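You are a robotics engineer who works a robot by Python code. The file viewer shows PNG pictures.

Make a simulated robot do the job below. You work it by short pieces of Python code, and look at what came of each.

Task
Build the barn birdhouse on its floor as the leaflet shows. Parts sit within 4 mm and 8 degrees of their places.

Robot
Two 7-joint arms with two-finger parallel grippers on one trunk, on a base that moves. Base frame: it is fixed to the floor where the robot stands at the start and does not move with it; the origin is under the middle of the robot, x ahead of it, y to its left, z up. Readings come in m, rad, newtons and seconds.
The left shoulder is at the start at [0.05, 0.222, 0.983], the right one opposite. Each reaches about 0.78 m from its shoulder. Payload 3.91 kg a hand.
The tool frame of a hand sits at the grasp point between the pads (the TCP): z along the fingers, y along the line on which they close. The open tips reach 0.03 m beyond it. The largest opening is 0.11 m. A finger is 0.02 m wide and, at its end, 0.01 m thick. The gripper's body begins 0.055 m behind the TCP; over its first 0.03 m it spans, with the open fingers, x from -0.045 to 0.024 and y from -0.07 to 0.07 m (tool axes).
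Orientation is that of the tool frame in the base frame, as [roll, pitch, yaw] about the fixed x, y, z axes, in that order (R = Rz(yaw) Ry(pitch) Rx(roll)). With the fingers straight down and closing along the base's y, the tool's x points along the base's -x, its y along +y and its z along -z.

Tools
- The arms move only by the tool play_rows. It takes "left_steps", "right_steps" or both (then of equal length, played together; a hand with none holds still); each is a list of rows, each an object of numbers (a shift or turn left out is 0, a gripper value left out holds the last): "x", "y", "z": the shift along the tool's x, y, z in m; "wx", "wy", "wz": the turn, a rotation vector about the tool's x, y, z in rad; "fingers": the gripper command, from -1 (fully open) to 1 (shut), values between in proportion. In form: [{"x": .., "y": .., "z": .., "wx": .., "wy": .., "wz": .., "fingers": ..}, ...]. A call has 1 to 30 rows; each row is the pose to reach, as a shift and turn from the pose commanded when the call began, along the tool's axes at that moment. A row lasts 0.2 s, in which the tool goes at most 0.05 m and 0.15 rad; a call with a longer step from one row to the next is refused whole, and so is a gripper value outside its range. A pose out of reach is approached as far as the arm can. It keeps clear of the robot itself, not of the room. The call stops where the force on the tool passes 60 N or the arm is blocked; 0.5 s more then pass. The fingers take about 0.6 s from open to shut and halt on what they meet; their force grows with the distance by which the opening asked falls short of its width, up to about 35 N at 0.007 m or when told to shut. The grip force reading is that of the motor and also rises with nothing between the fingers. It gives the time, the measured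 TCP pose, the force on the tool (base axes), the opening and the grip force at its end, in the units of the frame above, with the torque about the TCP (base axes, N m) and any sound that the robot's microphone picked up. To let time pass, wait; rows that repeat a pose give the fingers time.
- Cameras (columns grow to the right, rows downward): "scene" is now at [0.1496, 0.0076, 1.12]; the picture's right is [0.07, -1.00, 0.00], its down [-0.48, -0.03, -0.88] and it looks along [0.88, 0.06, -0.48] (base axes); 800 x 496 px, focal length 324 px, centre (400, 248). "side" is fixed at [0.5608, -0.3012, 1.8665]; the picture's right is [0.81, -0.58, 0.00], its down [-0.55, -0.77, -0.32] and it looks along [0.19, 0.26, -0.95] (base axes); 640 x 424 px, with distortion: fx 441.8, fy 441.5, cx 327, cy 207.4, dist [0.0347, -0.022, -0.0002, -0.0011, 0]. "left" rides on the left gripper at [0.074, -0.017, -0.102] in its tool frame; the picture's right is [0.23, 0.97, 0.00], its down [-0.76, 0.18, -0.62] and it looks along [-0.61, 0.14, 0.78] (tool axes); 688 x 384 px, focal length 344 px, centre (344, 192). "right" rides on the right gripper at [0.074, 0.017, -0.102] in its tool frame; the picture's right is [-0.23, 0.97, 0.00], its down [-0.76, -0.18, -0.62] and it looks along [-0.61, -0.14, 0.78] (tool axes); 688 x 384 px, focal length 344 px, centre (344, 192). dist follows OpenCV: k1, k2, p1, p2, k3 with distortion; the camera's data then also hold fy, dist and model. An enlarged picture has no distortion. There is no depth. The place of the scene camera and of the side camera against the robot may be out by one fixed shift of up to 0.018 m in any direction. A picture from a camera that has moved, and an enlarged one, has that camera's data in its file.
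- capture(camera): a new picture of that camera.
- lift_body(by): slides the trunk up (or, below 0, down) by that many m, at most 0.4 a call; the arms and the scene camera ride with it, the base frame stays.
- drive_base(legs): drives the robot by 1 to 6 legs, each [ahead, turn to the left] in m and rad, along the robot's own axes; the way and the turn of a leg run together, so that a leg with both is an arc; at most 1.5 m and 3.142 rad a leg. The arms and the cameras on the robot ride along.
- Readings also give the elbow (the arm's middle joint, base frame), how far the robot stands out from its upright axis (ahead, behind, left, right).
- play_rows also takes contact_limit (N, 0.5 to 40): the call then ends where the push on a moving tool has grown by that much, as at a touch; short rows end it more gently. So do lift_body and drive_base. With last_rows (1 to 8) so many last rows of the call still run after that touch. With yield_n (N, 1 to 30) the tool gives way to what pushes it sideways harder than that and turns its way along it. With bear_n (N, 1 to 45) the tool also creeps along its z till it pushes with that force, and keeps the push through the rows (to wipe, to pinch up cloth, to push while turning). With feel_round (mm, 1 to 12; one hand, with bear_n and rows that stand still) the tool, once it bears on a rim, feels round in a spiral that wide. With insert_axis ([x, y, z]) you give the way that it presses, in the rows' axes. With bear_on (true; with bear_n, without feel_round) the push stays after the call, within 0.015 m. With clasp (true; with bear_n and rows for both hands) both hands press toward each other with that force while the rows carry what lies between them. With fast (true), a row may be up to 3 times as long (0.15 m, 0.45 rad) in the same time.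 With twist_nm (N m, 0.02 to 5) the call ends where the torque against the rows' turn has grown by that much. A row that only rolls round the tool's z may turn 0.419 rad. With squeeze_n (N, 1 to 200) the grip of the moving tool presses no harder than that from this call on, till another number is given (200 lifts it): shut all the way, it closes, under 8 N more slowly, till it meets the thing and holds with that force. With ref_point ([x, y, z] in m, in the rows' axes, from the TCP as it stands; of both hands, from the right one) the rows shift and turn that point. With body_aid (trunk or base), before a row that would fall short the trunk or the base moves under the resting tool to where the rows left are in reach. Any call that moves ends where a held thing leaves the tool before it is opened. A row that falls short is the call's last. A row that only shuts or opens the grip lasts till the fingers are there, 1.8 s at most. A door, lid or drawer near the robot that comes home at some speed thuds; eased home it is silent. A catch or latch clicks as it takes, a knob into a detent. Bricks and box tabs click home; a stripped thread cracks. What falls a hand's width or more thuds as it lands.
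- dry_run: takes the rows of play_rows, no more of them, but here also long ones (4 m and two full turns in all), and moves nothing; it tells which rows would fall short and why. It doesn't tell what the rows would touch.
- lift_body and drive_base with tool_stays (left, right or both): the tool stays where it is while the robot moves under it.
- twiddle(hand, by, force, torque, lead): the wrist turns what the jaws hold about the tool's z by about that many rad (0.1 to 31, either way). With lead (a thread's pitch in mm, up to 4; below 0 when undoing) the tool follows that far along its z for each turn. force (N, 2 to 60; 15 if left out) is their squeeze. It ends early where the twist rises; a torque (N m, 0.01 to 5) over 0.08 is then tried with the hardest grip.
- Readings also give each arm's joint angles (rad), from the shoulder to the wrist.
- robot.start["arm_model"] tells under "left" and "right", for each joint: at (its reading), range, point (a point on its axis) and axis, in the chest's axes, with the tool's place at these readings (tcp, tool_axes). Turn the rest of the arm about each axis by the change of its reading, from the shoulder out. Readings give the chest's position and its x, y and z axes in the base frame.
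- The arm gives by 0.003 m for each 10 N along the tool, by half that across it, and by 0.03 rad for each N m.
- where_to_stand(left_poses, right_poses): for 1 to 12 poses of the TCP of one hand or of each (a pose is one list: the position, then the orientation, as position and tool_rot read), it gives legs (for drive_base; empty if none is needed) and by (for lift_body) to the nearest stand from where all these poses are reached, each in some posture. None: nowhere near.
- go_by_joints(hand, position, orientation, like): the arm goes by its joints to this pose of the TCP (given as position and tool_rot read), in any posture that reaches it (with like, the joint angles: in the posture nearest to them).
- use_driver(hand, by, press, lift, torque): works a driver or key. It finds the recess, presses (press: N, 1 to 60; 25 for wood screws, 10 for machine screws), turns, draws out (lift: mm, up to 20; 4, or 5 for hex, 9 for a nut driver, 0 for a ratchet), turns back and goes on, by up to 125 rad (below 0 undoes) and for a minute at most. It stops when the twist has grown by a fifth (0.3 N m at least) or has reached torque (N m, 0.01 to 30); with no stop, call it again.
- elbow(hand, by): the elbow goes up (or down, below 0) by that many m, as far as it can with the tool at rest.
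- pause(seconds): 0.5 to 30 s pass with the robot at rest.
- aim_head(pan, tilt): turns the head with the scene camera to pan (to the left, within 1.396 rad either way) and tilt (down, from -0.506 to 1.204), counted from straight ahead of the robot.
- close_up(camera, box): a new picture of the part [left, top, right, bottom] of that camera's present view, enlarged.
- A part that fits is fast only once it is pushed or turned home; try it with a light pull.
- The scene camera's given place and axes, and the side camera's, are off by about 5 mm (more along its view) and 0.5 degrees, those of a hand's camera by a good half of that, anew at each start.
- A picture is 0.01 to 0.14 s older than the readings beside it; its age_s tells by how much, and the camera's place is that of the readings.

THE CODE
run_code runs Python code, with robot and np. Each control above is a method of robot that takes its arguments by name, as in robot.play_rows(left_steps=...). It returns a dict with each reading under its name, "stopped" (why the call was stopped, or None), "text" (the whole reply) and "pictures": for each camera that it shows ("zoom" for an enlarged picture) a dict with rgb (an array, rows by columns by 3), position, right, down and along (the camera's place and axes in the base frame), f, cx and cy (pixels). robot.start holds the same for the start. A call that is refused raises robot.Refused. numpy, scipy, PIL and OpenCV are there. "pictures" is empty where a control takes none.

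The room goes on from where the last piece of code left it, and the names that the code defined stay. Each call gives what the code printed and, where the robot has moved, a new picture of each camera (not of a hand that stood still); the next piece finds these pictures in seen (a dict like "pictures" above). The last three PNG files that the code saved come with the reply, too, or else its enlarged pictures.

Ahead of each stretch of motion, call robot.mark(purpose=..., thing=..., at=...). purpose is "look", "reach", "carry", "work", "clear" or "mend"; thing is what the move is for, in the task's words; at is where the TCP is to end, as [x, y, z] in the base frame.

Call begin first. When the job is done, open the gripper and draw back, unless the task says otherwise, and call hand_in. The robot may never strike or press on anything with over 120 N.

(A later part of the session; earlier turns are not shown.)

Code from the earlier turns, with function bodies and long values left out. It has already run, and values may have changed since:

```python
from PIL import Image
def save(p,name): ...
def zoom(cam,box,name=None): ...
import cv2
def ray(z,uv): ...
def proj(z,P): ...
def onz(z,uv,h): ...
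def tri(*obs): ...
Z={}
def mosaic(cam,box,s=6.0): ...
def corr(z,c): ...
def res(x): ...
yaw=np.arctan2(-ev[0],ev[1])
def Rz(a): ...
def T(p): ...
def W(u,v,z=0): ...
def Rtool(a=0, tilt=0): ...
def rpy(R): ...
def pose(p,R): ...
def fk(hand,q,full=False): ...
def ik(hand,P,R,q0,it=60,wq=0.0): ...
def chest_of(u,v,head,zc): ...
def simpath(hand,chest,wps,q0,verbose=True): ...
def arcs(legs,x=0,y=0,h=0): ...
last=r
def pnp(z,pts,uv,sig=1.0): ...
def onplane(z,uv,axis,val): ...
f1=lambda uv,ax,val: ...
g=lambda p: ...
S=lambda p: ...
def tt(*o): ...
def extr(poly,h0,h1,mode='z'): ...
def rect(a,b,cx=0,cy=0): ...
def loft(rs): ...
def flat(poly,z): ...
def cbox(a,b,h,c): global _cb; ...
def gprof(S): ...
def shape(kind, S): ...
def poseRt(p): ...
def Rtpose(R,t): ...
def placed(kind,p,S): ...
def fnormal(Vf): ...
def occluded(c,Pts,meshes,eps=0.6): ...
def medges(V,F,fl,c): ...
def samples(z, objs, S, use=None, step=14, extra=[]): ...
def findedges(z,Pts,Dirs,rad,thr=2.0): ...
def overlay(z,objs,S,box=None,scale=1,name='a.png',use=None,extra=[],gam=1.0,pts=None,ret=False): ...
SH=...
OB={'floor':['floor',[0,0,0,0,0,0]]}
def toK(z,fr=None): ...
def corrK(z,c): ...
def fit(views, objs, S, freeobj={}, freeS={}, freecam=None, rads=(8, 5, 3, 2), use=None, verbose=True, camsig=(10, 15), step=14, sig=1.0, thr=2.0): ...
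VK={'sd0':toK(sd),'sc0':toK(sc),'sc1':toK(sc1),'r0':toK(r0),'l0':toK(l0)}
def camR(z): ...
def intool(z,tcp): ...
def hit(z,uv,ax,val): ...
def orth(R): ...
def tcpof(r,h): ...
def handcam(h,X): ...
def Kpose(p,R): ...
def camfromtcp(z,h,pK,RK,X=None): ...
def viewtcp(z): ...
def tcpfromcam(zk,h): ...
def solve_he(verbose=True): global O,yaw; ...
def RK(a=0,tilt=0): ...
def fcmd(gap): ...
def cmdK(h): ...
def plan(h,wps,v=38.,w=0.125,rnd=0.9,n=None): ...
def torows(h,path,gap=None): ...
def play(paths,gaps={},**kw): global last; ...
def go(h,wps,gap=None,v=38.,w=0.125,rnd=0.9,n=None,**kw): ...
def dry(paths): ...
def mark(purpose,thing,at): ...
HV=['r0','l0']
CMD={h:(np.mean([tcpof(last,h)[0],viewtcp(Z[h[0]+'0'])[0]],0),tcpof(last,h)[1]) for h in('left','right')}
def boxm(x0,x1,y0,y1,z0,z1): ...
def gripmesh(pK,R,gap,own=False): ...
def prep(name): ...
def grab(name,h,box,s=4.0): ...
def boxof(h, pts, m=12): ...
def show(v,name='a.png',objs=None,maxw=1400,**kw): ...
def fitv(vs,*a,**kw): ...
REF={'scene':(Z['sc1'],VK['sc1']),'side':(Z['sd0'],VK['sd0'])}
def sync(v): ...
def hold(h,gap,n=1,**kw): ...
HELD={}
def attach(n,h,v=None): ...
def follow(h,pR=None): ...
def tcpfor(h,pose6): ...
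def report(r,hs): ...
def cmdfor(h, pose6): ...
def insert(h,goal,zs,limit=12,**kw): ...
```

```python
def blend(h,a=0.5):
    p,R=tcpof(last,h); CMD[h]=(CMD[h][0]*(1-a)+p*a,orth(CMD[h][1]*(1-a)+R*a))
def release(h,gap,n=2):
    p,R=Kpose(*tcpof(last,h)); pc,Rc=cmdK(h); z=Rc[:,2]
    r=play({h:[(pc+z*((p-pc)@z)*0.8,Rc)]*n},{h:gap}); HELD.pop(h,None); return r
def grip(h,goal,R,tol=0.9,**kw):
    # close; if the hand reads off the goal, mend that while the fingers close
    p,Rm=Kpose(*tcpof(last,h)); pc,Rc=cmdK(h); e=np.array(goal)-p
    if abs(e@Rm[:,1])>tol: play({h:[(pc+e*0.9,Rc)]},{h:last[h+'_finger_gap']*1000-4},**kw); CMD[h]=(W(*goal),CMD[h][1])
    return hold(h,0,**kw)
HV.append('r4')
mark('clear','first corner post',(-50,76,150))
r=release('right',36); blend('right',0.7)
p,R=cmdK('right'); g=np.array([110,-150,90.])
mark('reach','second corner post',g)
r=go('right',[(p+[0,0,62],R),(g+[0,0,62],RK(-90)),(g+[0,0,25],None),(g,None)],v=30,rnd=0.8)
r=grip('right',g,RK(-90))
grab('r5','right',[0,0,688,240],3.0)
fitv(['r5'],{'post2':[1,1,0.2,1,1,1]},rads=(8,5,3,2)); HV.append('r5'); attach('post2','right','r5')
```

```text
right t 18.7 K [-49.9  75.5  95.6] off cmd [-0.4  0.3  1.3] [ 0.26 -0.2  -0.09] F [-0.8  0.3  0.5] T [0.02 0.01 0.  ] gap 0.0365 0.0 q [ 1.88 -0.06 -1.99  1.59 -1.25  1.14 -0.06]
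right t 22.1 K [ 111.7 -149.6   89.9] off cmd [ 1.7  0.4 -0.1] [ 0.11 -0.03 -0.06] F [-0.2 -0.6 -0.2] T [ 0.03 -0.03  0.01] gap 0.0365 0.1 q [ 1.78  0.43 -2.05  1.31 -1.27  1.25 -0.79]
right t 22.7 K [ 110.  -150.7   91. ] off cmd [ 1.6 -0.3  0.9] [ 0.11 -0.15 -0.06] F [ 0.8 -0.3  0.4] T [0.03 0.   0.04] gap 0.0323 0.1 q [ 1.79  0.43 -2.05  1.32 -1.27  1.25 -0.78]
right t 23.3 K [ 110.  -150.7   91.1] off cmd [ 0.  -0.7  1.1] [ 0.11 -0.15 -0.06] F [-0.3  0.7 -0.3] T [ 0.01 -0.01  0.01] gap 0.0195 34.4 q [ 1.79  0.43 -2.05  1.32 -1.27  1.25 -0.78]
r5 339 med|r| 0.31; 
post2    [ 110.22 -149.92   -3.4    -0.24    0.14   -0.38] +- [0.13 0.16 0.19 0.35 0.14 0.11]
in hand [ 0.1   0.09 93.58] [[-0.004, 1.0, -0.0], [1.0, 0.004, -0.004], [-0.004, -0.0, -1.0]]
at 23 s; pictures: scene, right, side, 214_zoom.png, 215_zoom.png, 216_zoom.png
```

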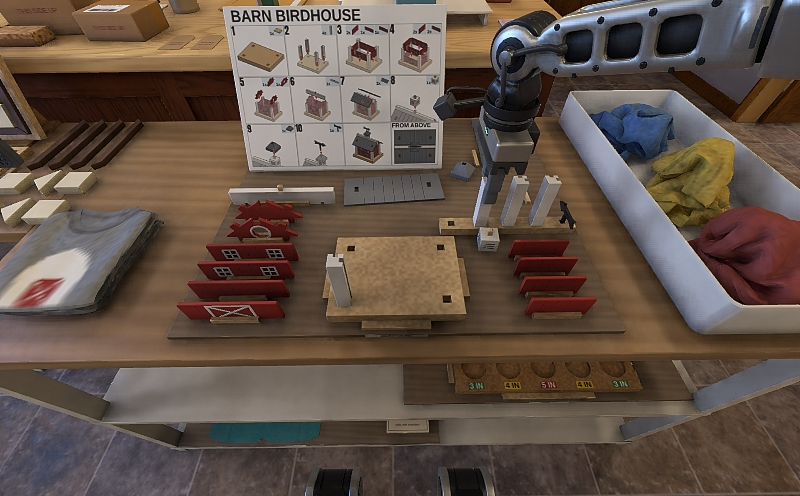

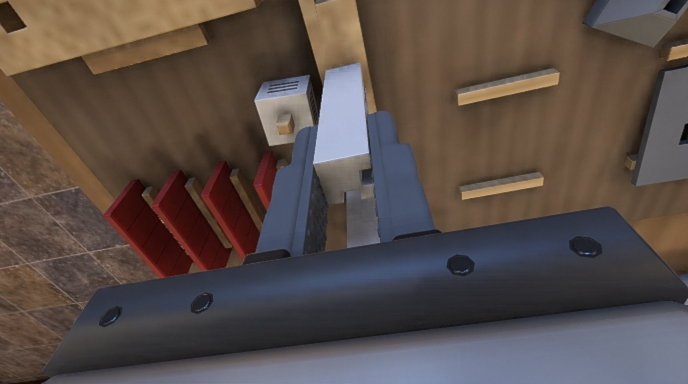

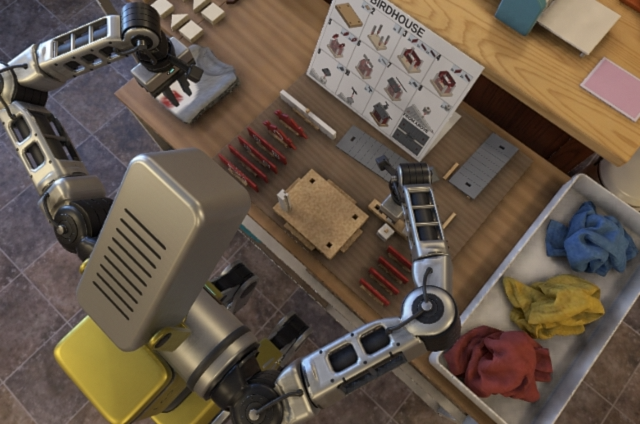

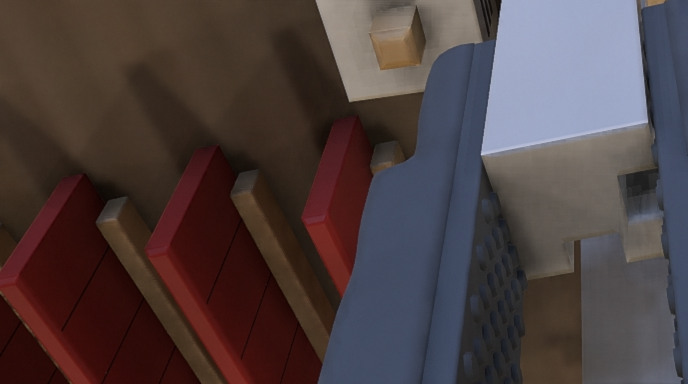

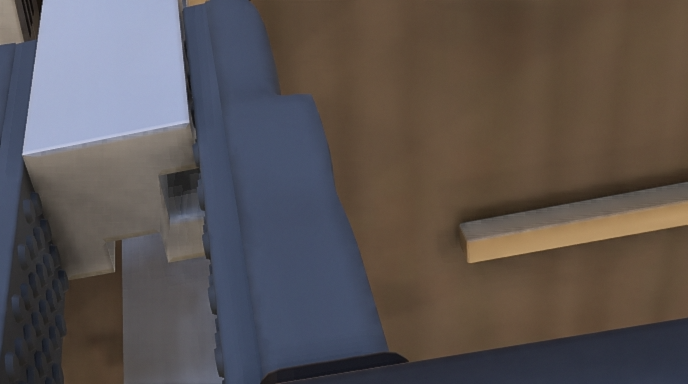

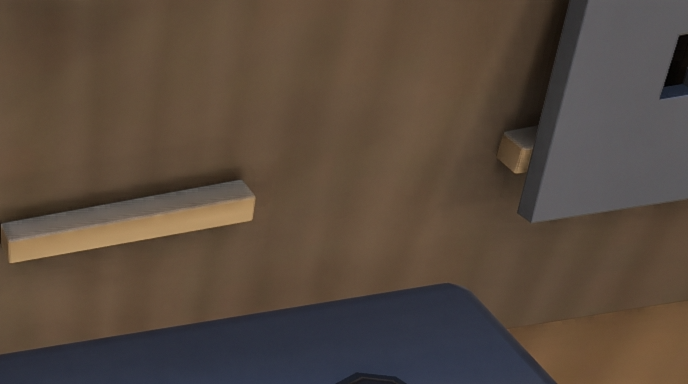

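```python
def measure(h,n,tag,sbox=[305,195,490,330],hbox=[150,0,600,220],hs=3.5,free=None,img=True,cal=True):
    follow(h); a,b=h[0]+tag,'s'+tag
    grab(a,h,hbox,hs); grab(b,'scene',sbox,6.0)
    fo={n:[2,2,2,1,1,1]}; fo.update(free or {})
    fitv([a,b],fo,rads=(7,5,3,2),camsig=(1,2))
    print('tcp seen',np.round(tcpfromcam(VK[a],h)[0],2),'read',np.round(Kpose(*viewtcp(Z[a]))[0],2)); attach(n,h,a)
    if cal: HV.append(a)
    if img: pair(a,b)
def pair(a,b,name='a.png',H=460):
    ims=[show(v,ret=True,scale=H/VK[v]['rgb'].shape[0]) for v in(a,b)]
    Image.fromarray(np.concatenate([i[:H-1] for i in ims],1)).save(name)
p,R=cmdK('right'); goal=np.array([50,75,0,-90,0,0.]); pt,Rt=tcpfor('right',goal+[0,0,22,0,0,0]); print(pt)
mark('carry','second corner post',pt-[0,0,22])
r=go('right',[(p+[0,0,45],R),(pt+[0,0,16],Rt),(pt,Rt)],v=26,rnd=0.8)
measure('right','post2','6')
```

```text
[ 49.9158  74.7025 115.5777]
right t 27.0 K [ 48.9  74.8 116.9] off cmd [-1.   0.1  1.3] [ 0.08 -0.18  0.07] F [ 0.3 -0.7 -0.9] T [0.01 0.01 0.02] gap 0.0195 35.1 q [ 1.89 -0.15 -2.11  1.15 -1.    1.2   1.09]
r6 234 med|r| 0.37; s6 371 med|r| 0.31; 
post2    [ 50.8   73.85  23.35 -89.91   0.02  -0.34] +- [0.12 0.1  0.19 0.27 0.08 0.11]
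tcp seen [ 50.2   73.56 116.97] read [ 49.22  74.67 117.14]
in hand [ 0.37 -0.05 93.62] [[-0.0, 1.0, -0.003], [1.0, 0.0, -0.002], [-0.002, -0.003, -1.0]]
at 27 s; pictures: scene, right, side, a.png
```

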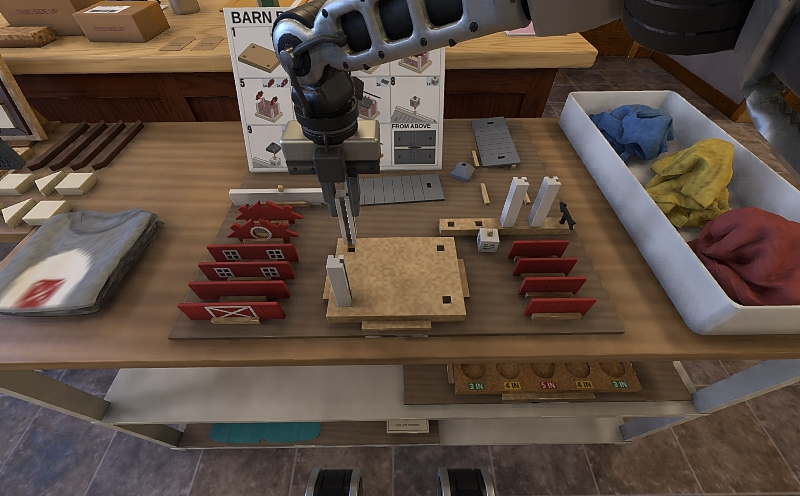

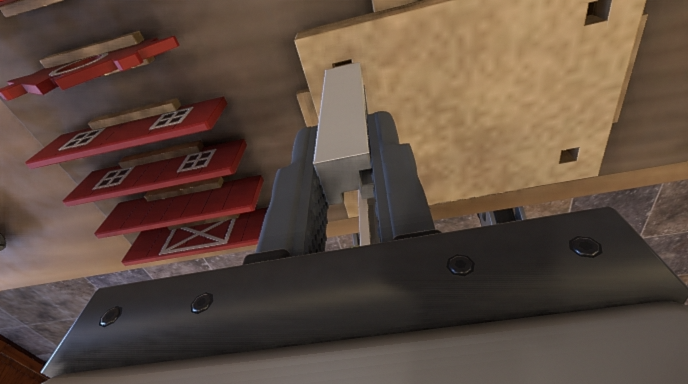

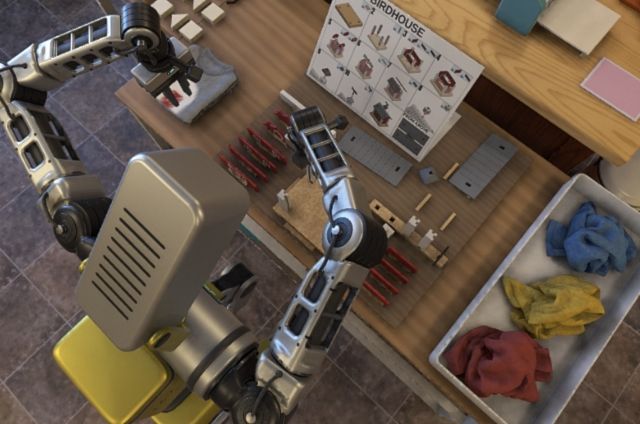

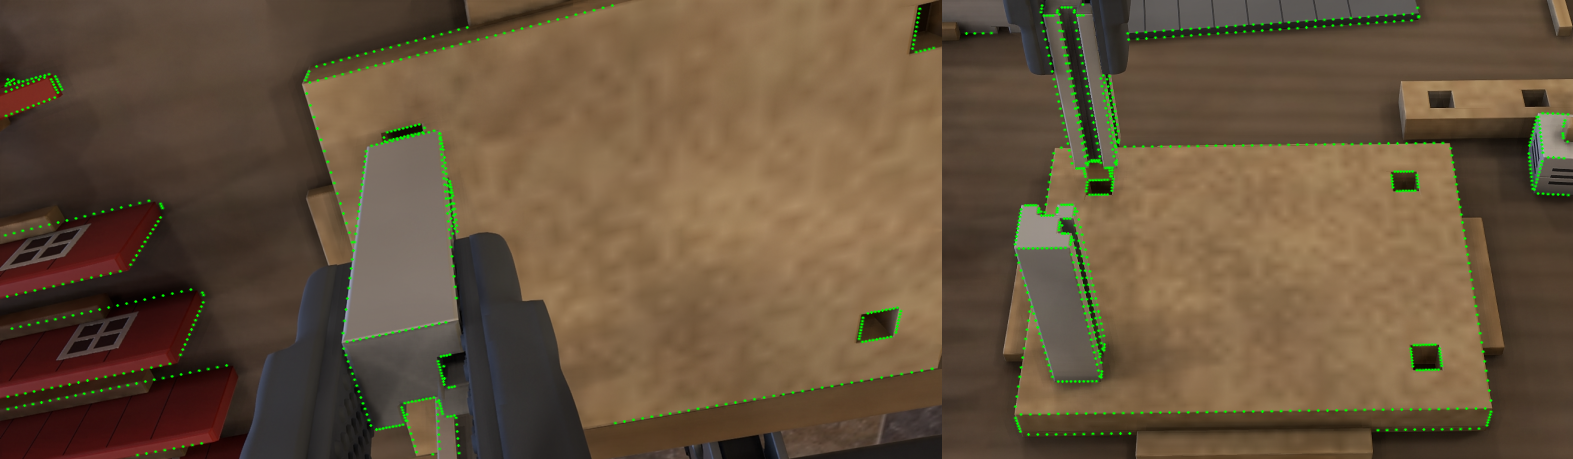

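```python
fitv(['r6','s6'],{'post2':[2,2,2,1,1,1],'post1':[1,1,0.3,1,1,1],'floor':[0.5,0.5,0,0.3,0,0]},rads=(5,3,2),camsig=(1,2))
solve_he()
show('s6','a.png',box=(100,100,400,560),scale=2)
```

```text
r6 248 med|r| 0.28; s6 389 med|r| 0.18; 
post2    [ 51.05  73.2   23.49 -89.91   0.07  -0.33] +- [0.15 0.16 0.18 0.27 0.08 0.1 ]
post1    [-49.57  75.15   0.54  -0.09  -0.03   0.04] +- [0.29 0.2  0.28 0.39 0.12 0.19]
floor    [ 0.16  0.11  0.   -0.12  0.    0.  ] +- [0.14 0.15 0.05]
O [ 0.758  -0.0063  0.7675] yaw 12.141080318434703 +- [0.3124 0.3815 1.0425 1.5614]
HE {'right': array([ 0.3424, -0.8411, -0.4758, -0.1475, -2.293 ,  3.4677]), 'left': array([-5.0857, -1.2238,  0.7114,  1.3725, -0.0684, -0.4001])} finger [ 9.6107 28.9872] [0.3255 0.2648 1.0216 0.6265 1.1356 1.3455 0.3258 0.3129 0.9914 1.5467 1.6565 1.6173 0.1747 0.9113]
r0 seen-read [ 0.28 -0.13  0.65] [0.   0.03 0.01]
l0 seen-read [-0.85 -0.3  -0.78] [-0.    0.02  0.  ]
r1 seen-read [ 0.18  0.27 -0.63] [-0.08  0.01  0.07]
r2 seen-read [-0.29  0.17  0.47] [ 0.04  0.01 -0.04]
r3 seen-read [0.18 0.1  0.05] [-0.01 -0.02 -0.01]
r4 seen-read [-0.2  -0.36 -0.07] [-0.02  0.01  0.01]
r5 seen-read [-0.07  0.98  0.15] [0.03 0.04 0.  ]
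r6 seen-read [ 0.64 -1.46 -0.09] [-0.07 -0.01 -0.12]
at 27 s; pictures: a.png
```

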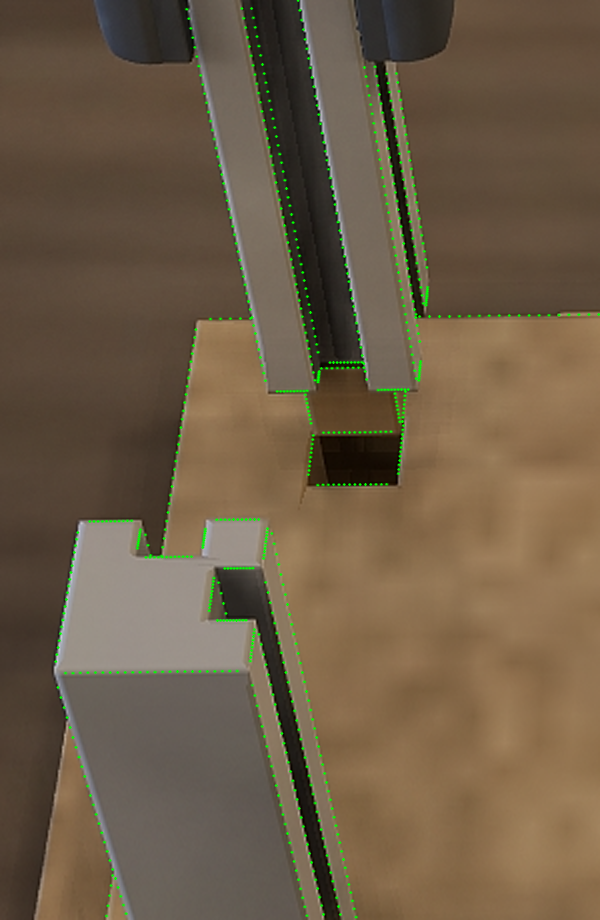

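```python
def onfloor(p6):
    Rf,tf=poseRt(OB['floor'][1]); R,t=poseRt(np.array(p6,float)); return Rtpose(Rf@R,tf+Rf@t)
def measure(h,n,tag,sbox=[305,195,490,330],hbox=[150,0,600,220],hs=3.5,free=None,img=True,cal=True):
    a,b=h[0]+tag,'s'+tag
    grab(a,h,hbox,hs); grab(b,'scene',sbox,6.0)
    follow(h,tcpfromcam(VK[a],h)); st=[k for k in OB if k!=n]
    fitv([a,b],rads=(10,7,5,3),camsig=(1,2),use=st,verbose=False)
    follow(h,tcpfromcam(VK[a],h)); prep(a)
    fo={n:[1.5,1.5,1.5,1,1,1]}; fo.update(free or {})
    fitv([a,b],fo,rads=(6,5,4,3,2),camsig=(1,2))
    print('tcp seen',np.round(tcpfromcam(VK[a],h)[0],2),'read',np.round(Kpose(*viewtcp(Z[a]))[0],2)); attach(n,h,a)
    if cal: HV.append(a)
    if img: pair(a,b)
r=insert('right',onfloor([50,75,0,-90,0,0]),[19,16,12,8,4,1,-1.5,-4])
measure('right','post2','7',free={'floor':[0.3,0.3,0,0.2,0,0]})
```

```text
right t 28.8 K [48.3 76.6 93.6] off cmd [-1.8  0.3  5.6] [-0.02 -0.12  0.16] F [-1.2 -0.9 11.5] T [-0.13  0.01 -0.03] gap 0.0195 34.8 q [ 1.84 -0.17 -2.13  1.13 -1.02  1.18  1.09]
part [ 48.25  76.9   -0.05 -89.9    0.03   0.03]
r7 145 med|r| 0.49; s7 369 med|r| 0.19; 
post2    [ 48.5   74.64  -0.38 -89.59   0.22  -0.38] +- [0.21 0.11 0.23 0.28 0.09 0.14]
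floor    [ 0.05  0.08  0.   -0.06  0.    0.  ] +- [0.12 0.1  0.07]
tcp seen [47.38 74.12 92.84] read [47.59 76.18 93.45]
in hand [ 1.45  0.12 93.22] [[0.002, 1.0, -0.01], [1.0, -0.002, -0.003], [-0.003, -0.01, -1.0]]
at 29 s; pictures: scene, right, side, a.png
```

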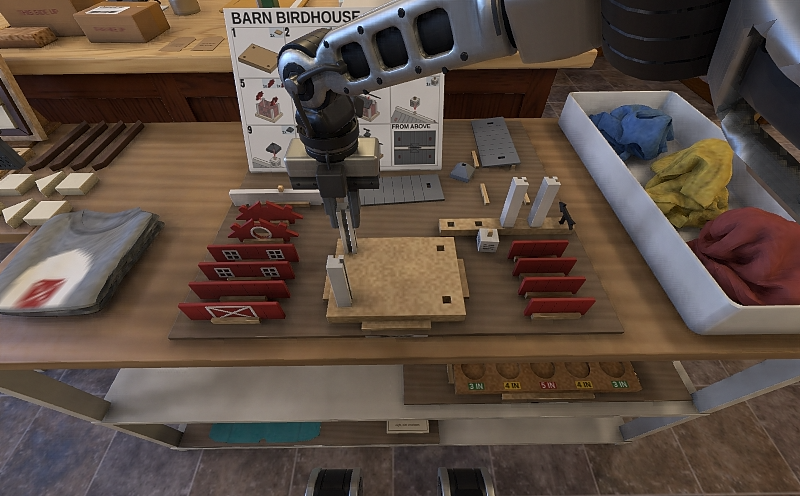

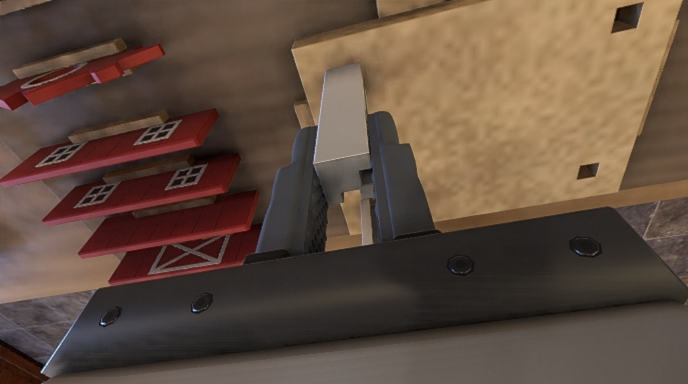

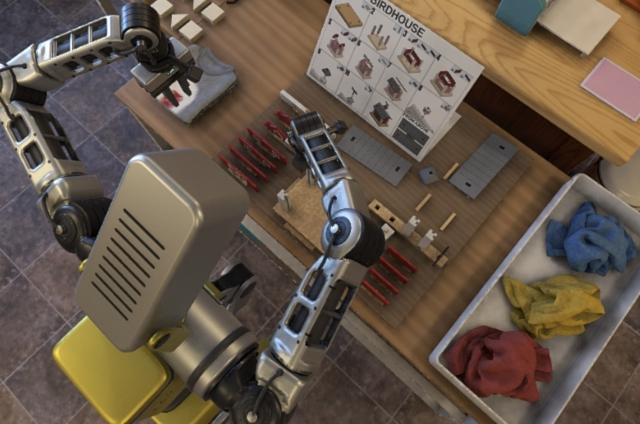

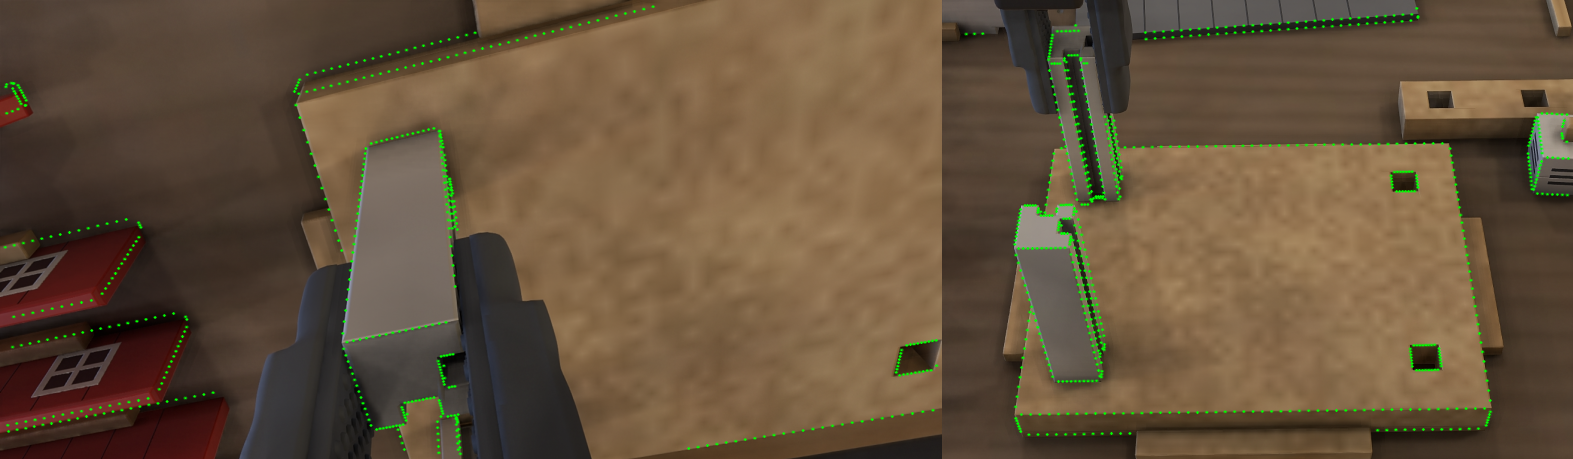

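```python
src5=r'''
def gradim(z,sg=1.3):
    im=np.sqrt(z['rgb'].astype(np.float32))*16; im=cv2.GaussianBlur(im,(0,0),sg)
    return cv2.Sobel(im,cv2.CV_32F,1,0,ksize=3)/8,cv2.Sobel(im,cv2.CV_32F,0,1,ksize=3)/8
def scoreshift(z,use,D,sg=1.3):
    ids,Pts,Dirs=samples(z,OB,SH,use,step=10,extra=z.get('extra',[]))
    if not len(ids): return np.zeros(len(D))
    uv=proj(z,Pts); d=proj(z,Pts+Dirs/np.linalg.norm(Dirs,axis=1)[:,None]*0.1)-uv; d/=np.linalg.norm(d,axis=1)[:,None]; n=np.c_[-d[:,1],d[:,0]]
    Jm=np.stack([proj(z,Pts+e)-uv for e in np.eye(3)],-1); gx,gy=gradim(z,sg); H,Wd=gx.shape[:2]; out=[]
    for Dc in np.array_split(D,max(1,len(D)//400)):
        U=(uv[None]+np.einsum('pij,dj->dpi',Jm,Dc)).astype(int); x=np.clip(U[...,0],0,Wd-1); y=np.clip(U[...,1],0,H-1)
        g=np.linalg.norm(gx[y,x]*n[None,:,0,None]+gy[y,x]*n[None,:,1,None],axis=-1); out.append((g/(g+5)).sum(1))
    return np.concatenate(out)
def grid3(r,s,rz=None):
    a=np.arange(-r,r+1e-6,s); b=a if rz is None else np.arange(-rz,rz+1e-6,s); return np.stack(np.meshgrid(a,a,b,indexing='ij'),-1).reshape(-1,3)
def coarsecam(v,use,r=3.6,s=0.4,rz=2.0):
    D=grid3(r,s,rz); sc=scoreshift(VK[v],use,D,1.8); sc=sc/sc.max()-0.01*(D**2).sum(1)/4; d=D[sc.argmax()]
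    VK[v]=dict(VK[v]); VK[v]['position']=VK[v]['position']-d; return -d
def coarseobj(vs,n,r=2.1,s=0.3,rz=1.5):
    D=grid3(r,s,rz); sc=sum(scoreshift(VK[v],[n],D) for v in vs); sc=sc/sc.max()-0.01*(D**2).sum(1)/4; d=D[sc.argmax()]; OB[n][1]=OB[n][1]+np.r_[d,0,0,0]; return d
def analyse(h,n,a,b,free=None,img=True):
    VK[a]=camfromtcp(Z[a],h,*Kpose(*viewtcp(Z[a]))); prep(a)
    follow(h,tcpfromcam(VK[a],h)); st=[k for k in OB if k!=n]
    d1=coarsecam(a,st); d2=coarsecam(b,st,1.5,0.3,0); prep(a); follow(h,tcpfromcam(VK[a],h))
    fitv([a,b],rads=(5,4,3),camsig=(1,1.5),use=st,verbose=False)
    follow(h,tcpfromcam(VK[a],h)); prep(a); d3=coarseobj([a,b],n); print('coarse',d1,d2,d3)
    fo={n:[1,1,1,1,1,1]}; fo.update(free or {})
    fitv([a,b],fo,rads=(4,4,3,2),camsig=(1,1.5))
    print('tcp seen',np.round(tcpfromcam(VK[a],h)[0],2),'read',np.round(Kpose(*viewtcp(Z[a]))[0],2)); attach(n,h,a)
    if img: pair(a,b)
def measure(h,n,tag,sbox=[305,195,490,330],hbox=[100,0,688,220],hs=3.0,free=None,img=True,cal=True):
    a,b=h[0]+tag,'s'+tag
    grab(a,h,hbox,hs); grab(b,'scene',sbox,6.0); analyse(h,n,a,b,free,img)
    if cal: HV.append(a)
'''
open('model5.py','w').write(src5); exec(src5)
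HELD['right']=('post2',HELD['right'][1],np.array([0.3,0,93.6]))
analyse('right','post2','r7','s7',free={'floor':[0.3,0.3,0,0.2,0,0]})
```

```text
coarse [ 2.  -1.6  0.4] [-0. -0. -0.] [0.9 0.  0. ]
r7 223 med|r| 0.25; s7 377 med|r| 0.16; 
post2    [ 49.83  74.81   0.62 -89.98   0.05   0.18] +- [0.13 0.09 0.18 0.25 0.07 0.11]
floor    [ 0.14  0.13  0.   -0.09  0.    0.  ] +- [0.1  0.08 0.05]
tcp seen [49.67 74.49 93.88] read [47.59 76.18 93.45]
in hand [ 0.54 -0.03 93.26] [[-0.001, 1.0, -0.001], [1.0, 0.001, -0.002], [-0.002, -0.001, -1.0]]
at 29 s; pictures: a.png
```

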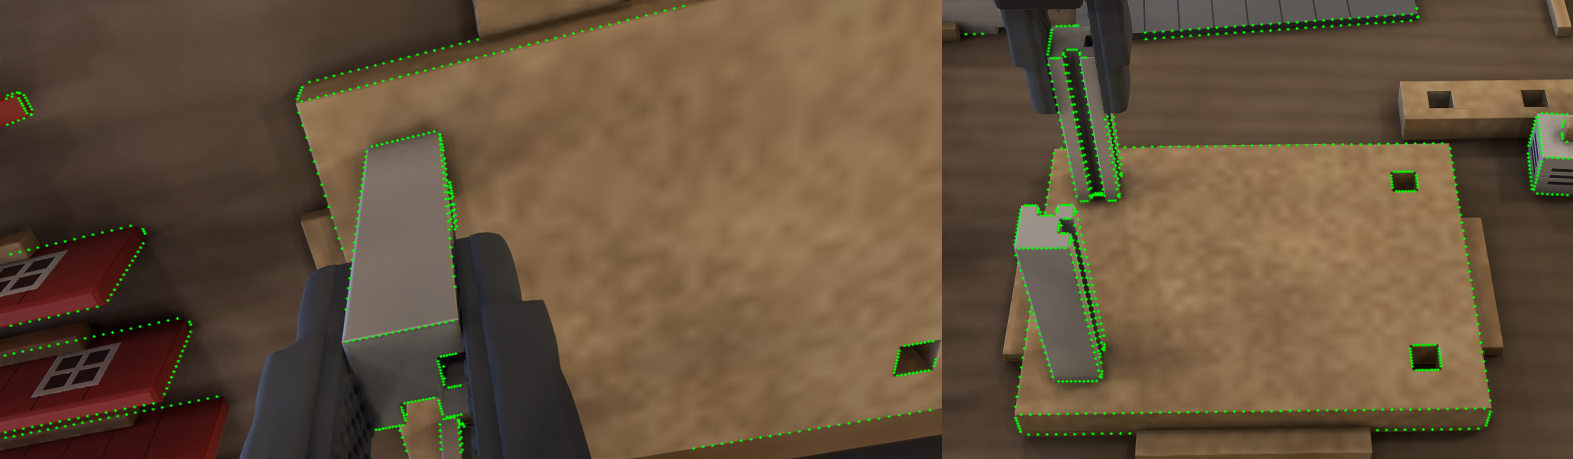

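```python
def locate(h,tag,hbox=[0,0,688,240],hs=2.5,free={},use=None):
    a=h[0]+tag; grab(a,h,hbox,hs); d=coarsecam(a,use); prep(a); fitv([a],free,rads=(5,4,3,2),camsig=(1,1.5),use=use)
    p,R=tcpfromcam(VK[a],h); print('coarse',d,'tcp seen',np.round(p,2),'read',np.round(Kpose(*viewtcp(Z[a]))[0],2),'rot err',np.round(np.degrees(cv2.Rodrigues(orth(R@cmdK(h)[1].T))[0].ravel()),2)); HV.append(a)
    return p,R
def grip(h,n,goal,tag,tol=0.8,**kw):
    p,Rm=locate(h,tag); pc,Rc=cmdK(h); e=np.array(goal)-p
    if abs(e@Rm[:,1])>tol or abs(e@Rm[:,0])>2.5:
        g0=last[h+'_finger_gap']*1000
        r=play({h:[(pc+e,Rc)]*2},{h:[g0-4,0]},**kw); p=p+e
        if last[h+'_finger_force']<0.8*kw.get('squeeze_n',35): r=hold(h,0,**kw)
    else: r=hold(h,0,**kw)
    CMD[h]=(W(*p),CMD[h][1])
    Ro,to=poseRt(OB[n][1]); HELD[h]=(n,Rm.T@Ro,(to-p)@Rm); print('in hand',np.round(HELD[h][2],2))
    show(h[0]+tag,maxw=700)
    return r
mark('clear','second corner post',(50,75,150))
r=release('right',36); blend('right',0.5)
p,R=cmdK('right'); g=np.array([110,-200,90.])
mark('reach','third corner post',g)
r=go('right',[(p+[0,0,62],R),(g+[0,0,62],RK(-90)),(g+[0,0,25],None),(g,None)],v=30,rnd=0.8)
r=grip('right','post3',g,'8')
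```

```text
right t 29.4 K [47.9 74.8 93.5] off cmd [-2.2 -1.5  1. ] [-0.02 -0.12  0.16] F [ 0.2  1.  -0.2] T [-0.02  0.   -0.02] gap 0.0364 0.0 q [ 1.84 -0.17 -2.13  1.13 -1.02  1.17  1.1 ]
right t 33.5 K [ 109.  -199.1   89.5] off cmd [-1.   0.9 -0.5] [ 0.    0.26 -0.04] F [-0.3  0.5  0.5] T [0.   0.   0.01] gap 0.0364 0.0 q [ 1.79  0.54 -2.06  1.34 -1.29  1.26 -0.87]
r8 330 med|r| 0.36; 
coarse [0.4 0.  0.4] tcp seen [ 109.19 -198.67   89.19] read [ 108.75 -198.53   89.03] rot err [-0.15  0.22 -0.1 ]
right t 34.2 K [ 111.  -200.5   91.8] off cmd [0.2 0.8 1. ] [ 0.    0.26 -0.04] F [0.4 0.  0.5] T [0.06 0.02 0.04] gap 0.0195 35.2 q [ 1.79  0.55 -2.06  1.34 -1.29  1.27 -0.87]
in hand [ 0.23  0.36 93.4 ]
at 34 s; pictures: scene, right, side, a.png
```

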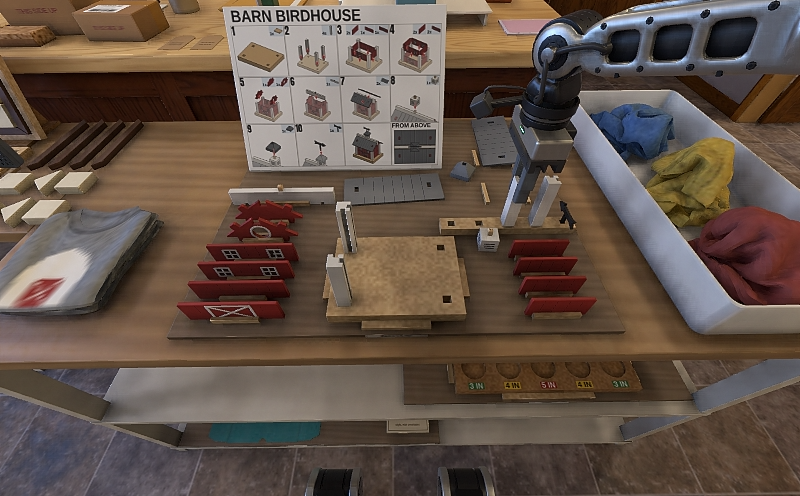

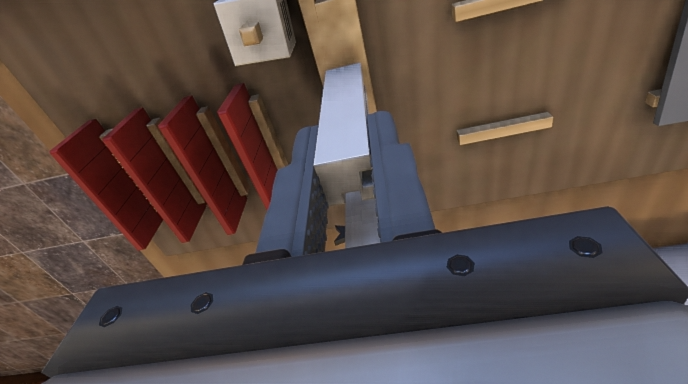

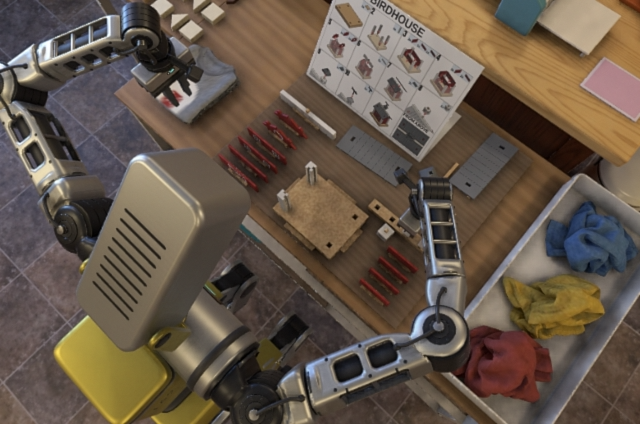

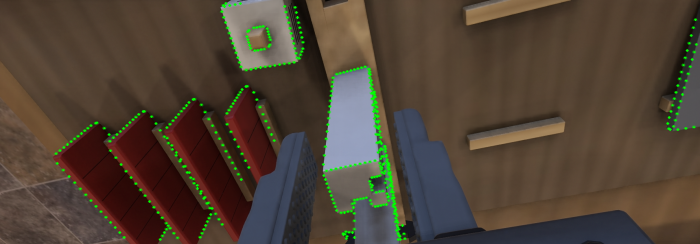

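```python
p,R=cmdK('right'); goal=onfloor([-50,-75,0,90,0,0.]); pt,Rt=tcpfor('right',goal+[0,0,23,0,0,0]); print(pt)
mark('carry','third corner post',pt-[0,0,22])
r=go('right',[(p+[0,0,64],R),(pt+[0,0,28],Rt),(pt,Rt)],v=26,rnd=0.8)
measure('right','post3','9',free={'floor':[0.3,0.3,0,0.2,0,0]})
```

```text
[-49.9725 -74.8475 116.3995]
right t 38.1 K [-51.6 -75.6 116.8] off cmd [-1.6 -0.8  0.4] [-0.19  0.09 -0.29] F [ 0.  -0.8 -0.4] T [ 0.01 -0.03 -0.01] gap 0.0195 34.4 q [ 1.86  0.48 -1.92  1.99 -1.41  1.28 -1.69]
coarse [-0.4 -0.4  0.4] [-0. -0. -0.] [ 0.3 -0.3 -0.3]
r9 394 med|r| 0.30; s9 385 med|r| 0.22; 
post3    [-51.26 -75.62  23.7   88.98  -0.01   0.4 ] +- [0.21 0.13 0.43 0.34 0.1  0.13]
floor    [ 0.06  0.1   0.   -0.02  0.    0.  ] +- [0.09 0.09 0.06]
tcp seen [-51.07 -75.29 117.51] read [-50.93 -75.14 116.93]
in hand [ 0.12  0.14 93.81] [[0.003, 1.0, -0.006], [1.0, -0.003, -0.005], [-0.005, -0.006, -1.0]]
at 38 s; pictures: scene, right, side, a.png
```

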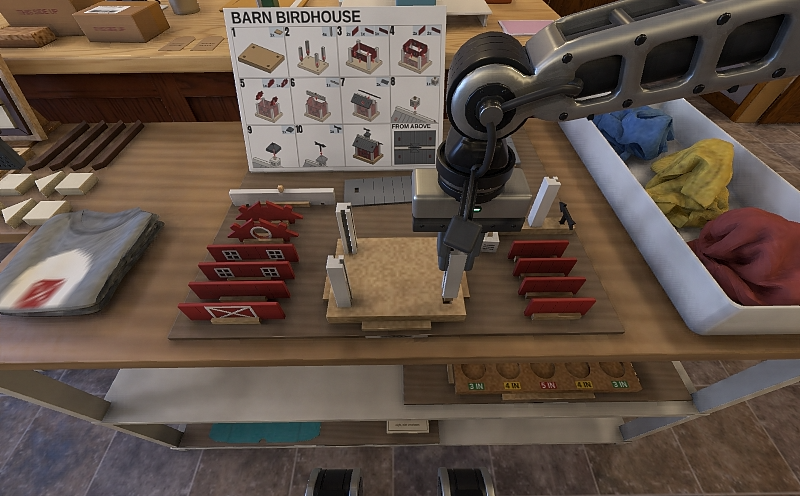

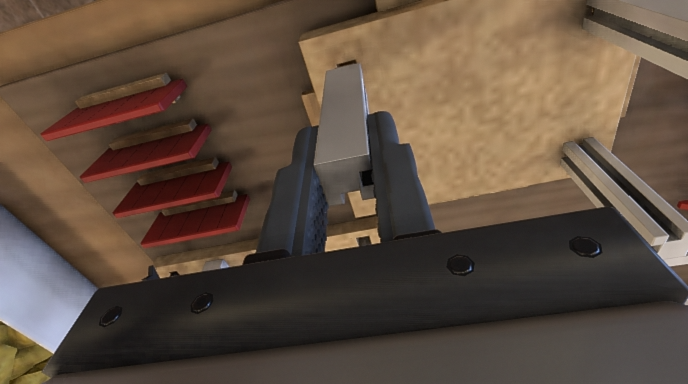

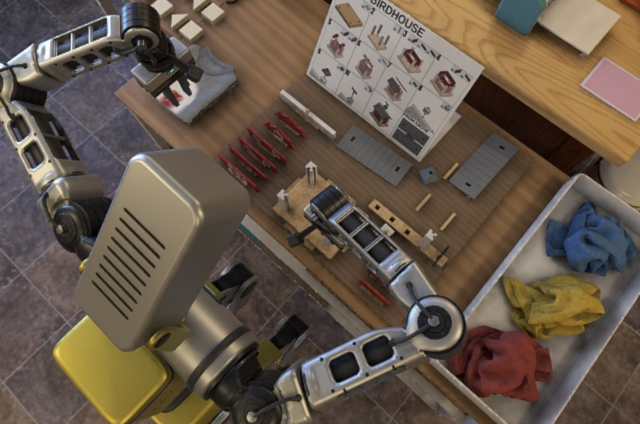

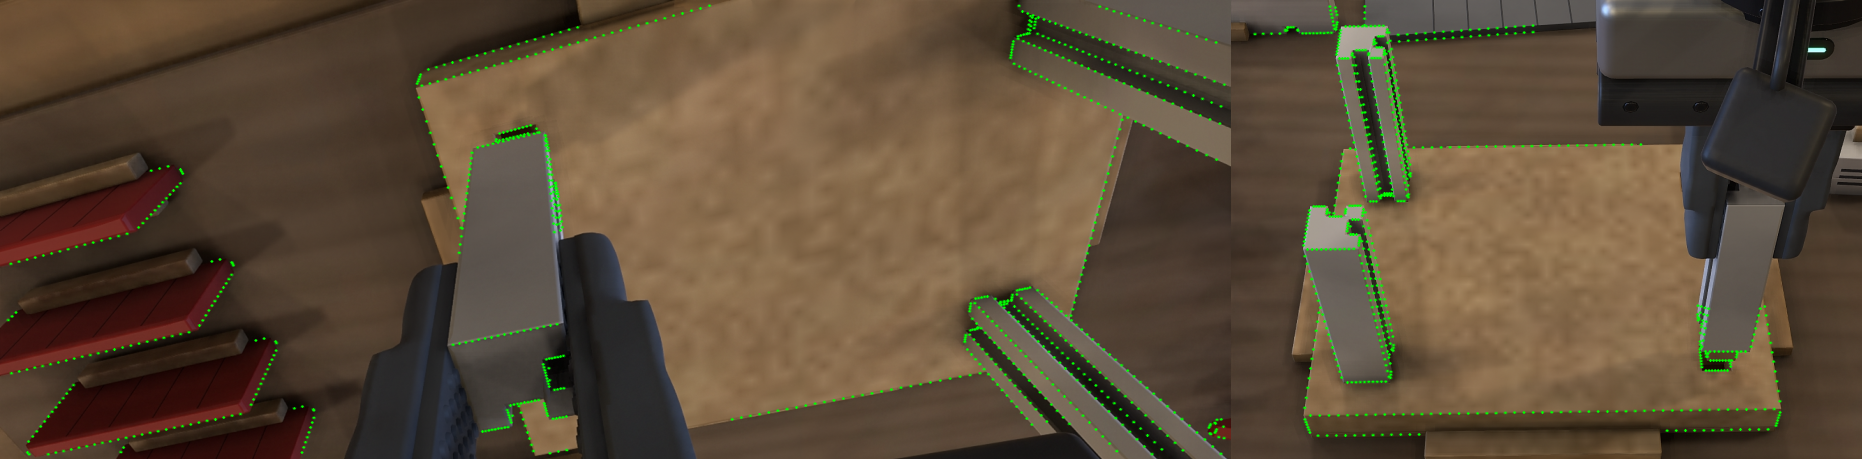

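```python
r=insert('right',onfloor([-50,-75,0,90,0,0]),[19,16,12,8,4,1,-1.5,-4])
measure('right','post3','10',free={'floor':[0.3,0.3,0,0.2,0,0]},img=False)
def dot(): Image.fromarray(np.zeros((8,8,3),np.uint8)).save('a.png')
dot()
ok=abs(OB['post3'][1][2])<1.3 and np.linalg.norm(OB['post3'][1][:2]-[-50,-75])<1
if ok:
    mark('clear','third corner post',(-50,-75,150))
    r=release('right',36); blend('right',0.5)
    p,R=cmdK('right'); g=np.array([110,-250,90.])
    mark('reach','fourth corner post',g)
    r=go('right',[(p+[0,0,62],R),(g+[0,0,62],RK(0)),(g+[0,0,25],None),(g,None)],v=30,rnd=0.8)
    OB['post4'][1][3]=0.1
    r=grip('right','post4',g,'11')
```

```text
right t 39.9 K [-49.3 -73.1  94. ] off cmd [0.  1.  5.3] [0.03 0.02 0.14] F [-0.4  0.4 10.9] T [ 0.05  0.15 -0.01] gap 0.0195 34.6 q [ 1.82  0.47 -1.96  1.98 -1.48  1.24 -1.7 ]
part [-48.6  -73.22   0.16  90.43   0.13  -0.16]
coarse [-1.6 -1.6  0.8] [ 0.3 -0.  -0. ] [0. 0. 0.]
r10 321 med|r| 0.25; s10 346 med|r| 0.30; 
post3    [-49.51 -74.96   0.42  90.29   0.12  -0.11] +- [0.22 0.14 0.45 0.36 0.11 0.14]
floor    [0.11 0.1  0.   0.03 0.   0.  ] +- [0.09 0.09 0.06]
tcp seen [-50.22 -74.84  94.31] read [-48.53 -73.55  93.14]
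in hand [ 0.03  0.07 93.9 ] [[0.002, 1.0, -0.006], [1.0, -0.002, -0.004], [-0.004, -0.006, -1.0]]
right t 40.6 K [-48.2 -74.1  93.6] off cmd [1.2 0.  0.7] [0.03 0.02 0.14] F [0.2 0.4 0.4] T [ 0.02  0.02 -0.02] gap 0.0362 0.0 q [ 1.82  0.47 -1.96  1.98 -1.48  1.24 -1.7 ]
right t 43.6 K [ 110.3 -251.2   91.3] off cmd [ 0.3 -1.2  1.3] [ 0.15  0.17 -0.13] F [ 1.4 -0.  -0.1] T [0.03 0.01 0.  ] gap 0.0362 0.1 q [ 1.74  0.68 -1.96  1.34 -1.37  1.32 -2.53]
r11 196 med|r| 0.35; 
coarse [-1.2 -2.   0. ] tcp seen [ 108.76 -252.42   90.72] read [ 110.   -250.61   90.37] rot err [ 0.08  0.14 -0.01]
right t 44.3 K [ 110.8 -248.5   91.1] off cmd [-0.5 -0.9  1.8] [ 0.09  0.17 -0.13] F [0.6 0.7 1.9] T [-0.05 -0.03 -0.04] gap 0.0193 35.1 q [ 1.73  0.67 -1.96  1.34 -1.37  1.32 -2.53]
in hand [-0.16 -0.09 93.32]
at 44 s; pictures: scene, right, side, a.png
```

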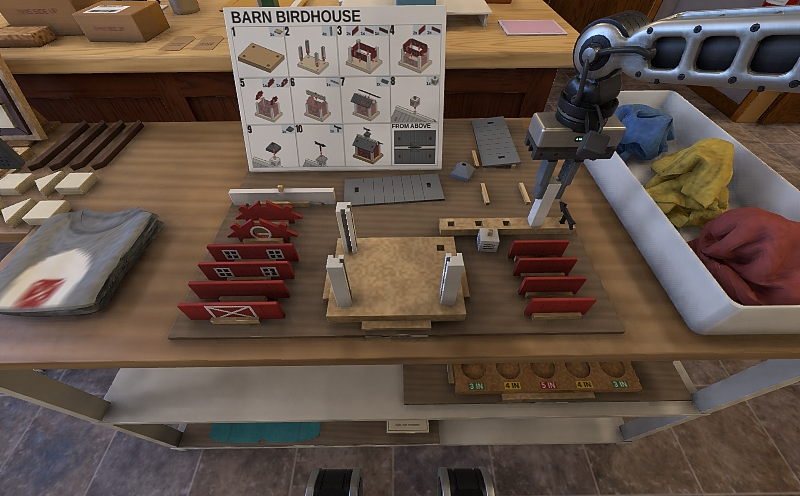

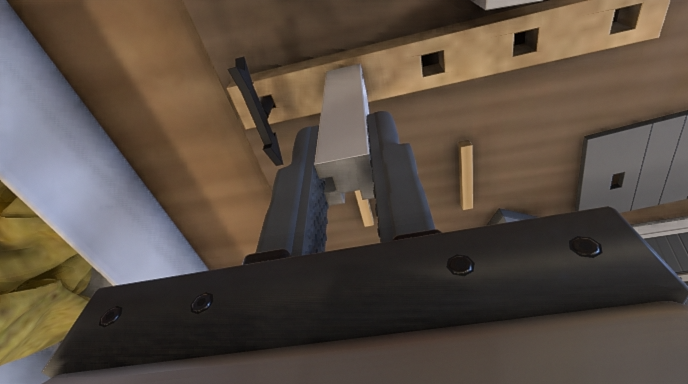

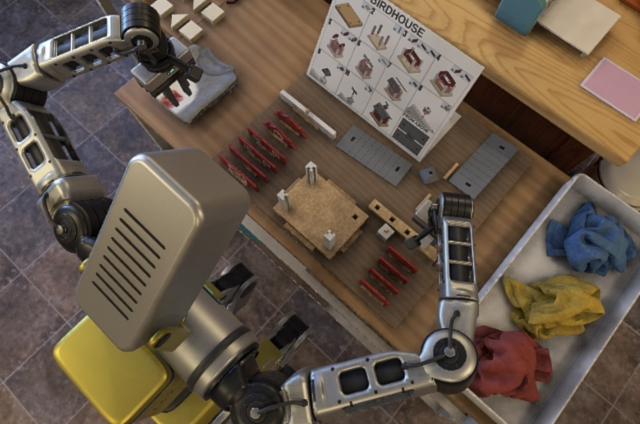

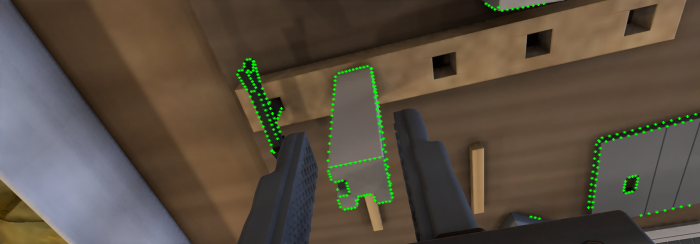

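```python
p,R=cmdK('right'); goal=onfloor([50,-75,0,180,0,0.]); pt,Rt=tcpfor('right',goal+[0,0,23,0,0,0]); print(pt)
mark('carry','fourth corner post',pt-[0,0,22])
pa=plan('right',[(p+[0,0,36],R),(p+[-3,12,64],RK(-20)),((p+pt)/2+[0,0,50],RK(-95)),(pt+[0,0,24],RK(-170)),(pt,Rt)],v=26,w=0.13,rnd=0.8); print(len(pa))
r=play({'right':pa})
measure('right','post4','12',free={'floor':[0.3,0.3,0,0.2,0,0],'post3':[0.5,0.5,0.2,0.5,0.5,0.5]})
```

```text
[ 50.1559 -74.8335 116.3236]
27
right t 50.1 K [ 52.1 -73.4 115.3] off cmd [ 1.9  1.5 -1.1] [-0.01  0.27  0.08] F [-0.  -0.1 -0.4] T [0.   0.02 0.01] gap 0.0193 35.0 q [ 1.97  0.28 -2.17  1.54 -1.13  1.14  1.03]
coarse [ 1.2 -1.2  1.2] [-0. -0. -0.] [-0.6  0.  -0.9]
r12 370 med|r| 0.32; s12 599 med|r| 0.31; 
post4    [  51.86  -74.36   21.37 -180.23   -0.3     0.22] +- [0.13 0.09 0.17 0.33 0.08 0.11]
floor    [0.27 0.12 0.   0.03 0.   0.  ] +- [0.07 0.09 0.05]
post3    [-49.38 -74.94   0.42  90.22   0.01   0.08] +- [0.25 0.13 0.19 0.32 0.11 0.17]
tcp seen [ 52.95 -74.12 115.77] read [ 51.72 -73.06 114.63]
in hand [-0.66  0.02 94.4 ] [[-1.0, -0.004, -0.001], [-0.004, 1.0, -0.003], [0.001, -0.003, -1.0]]
at 50 s; pictures: scene, right, side, a.png
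```

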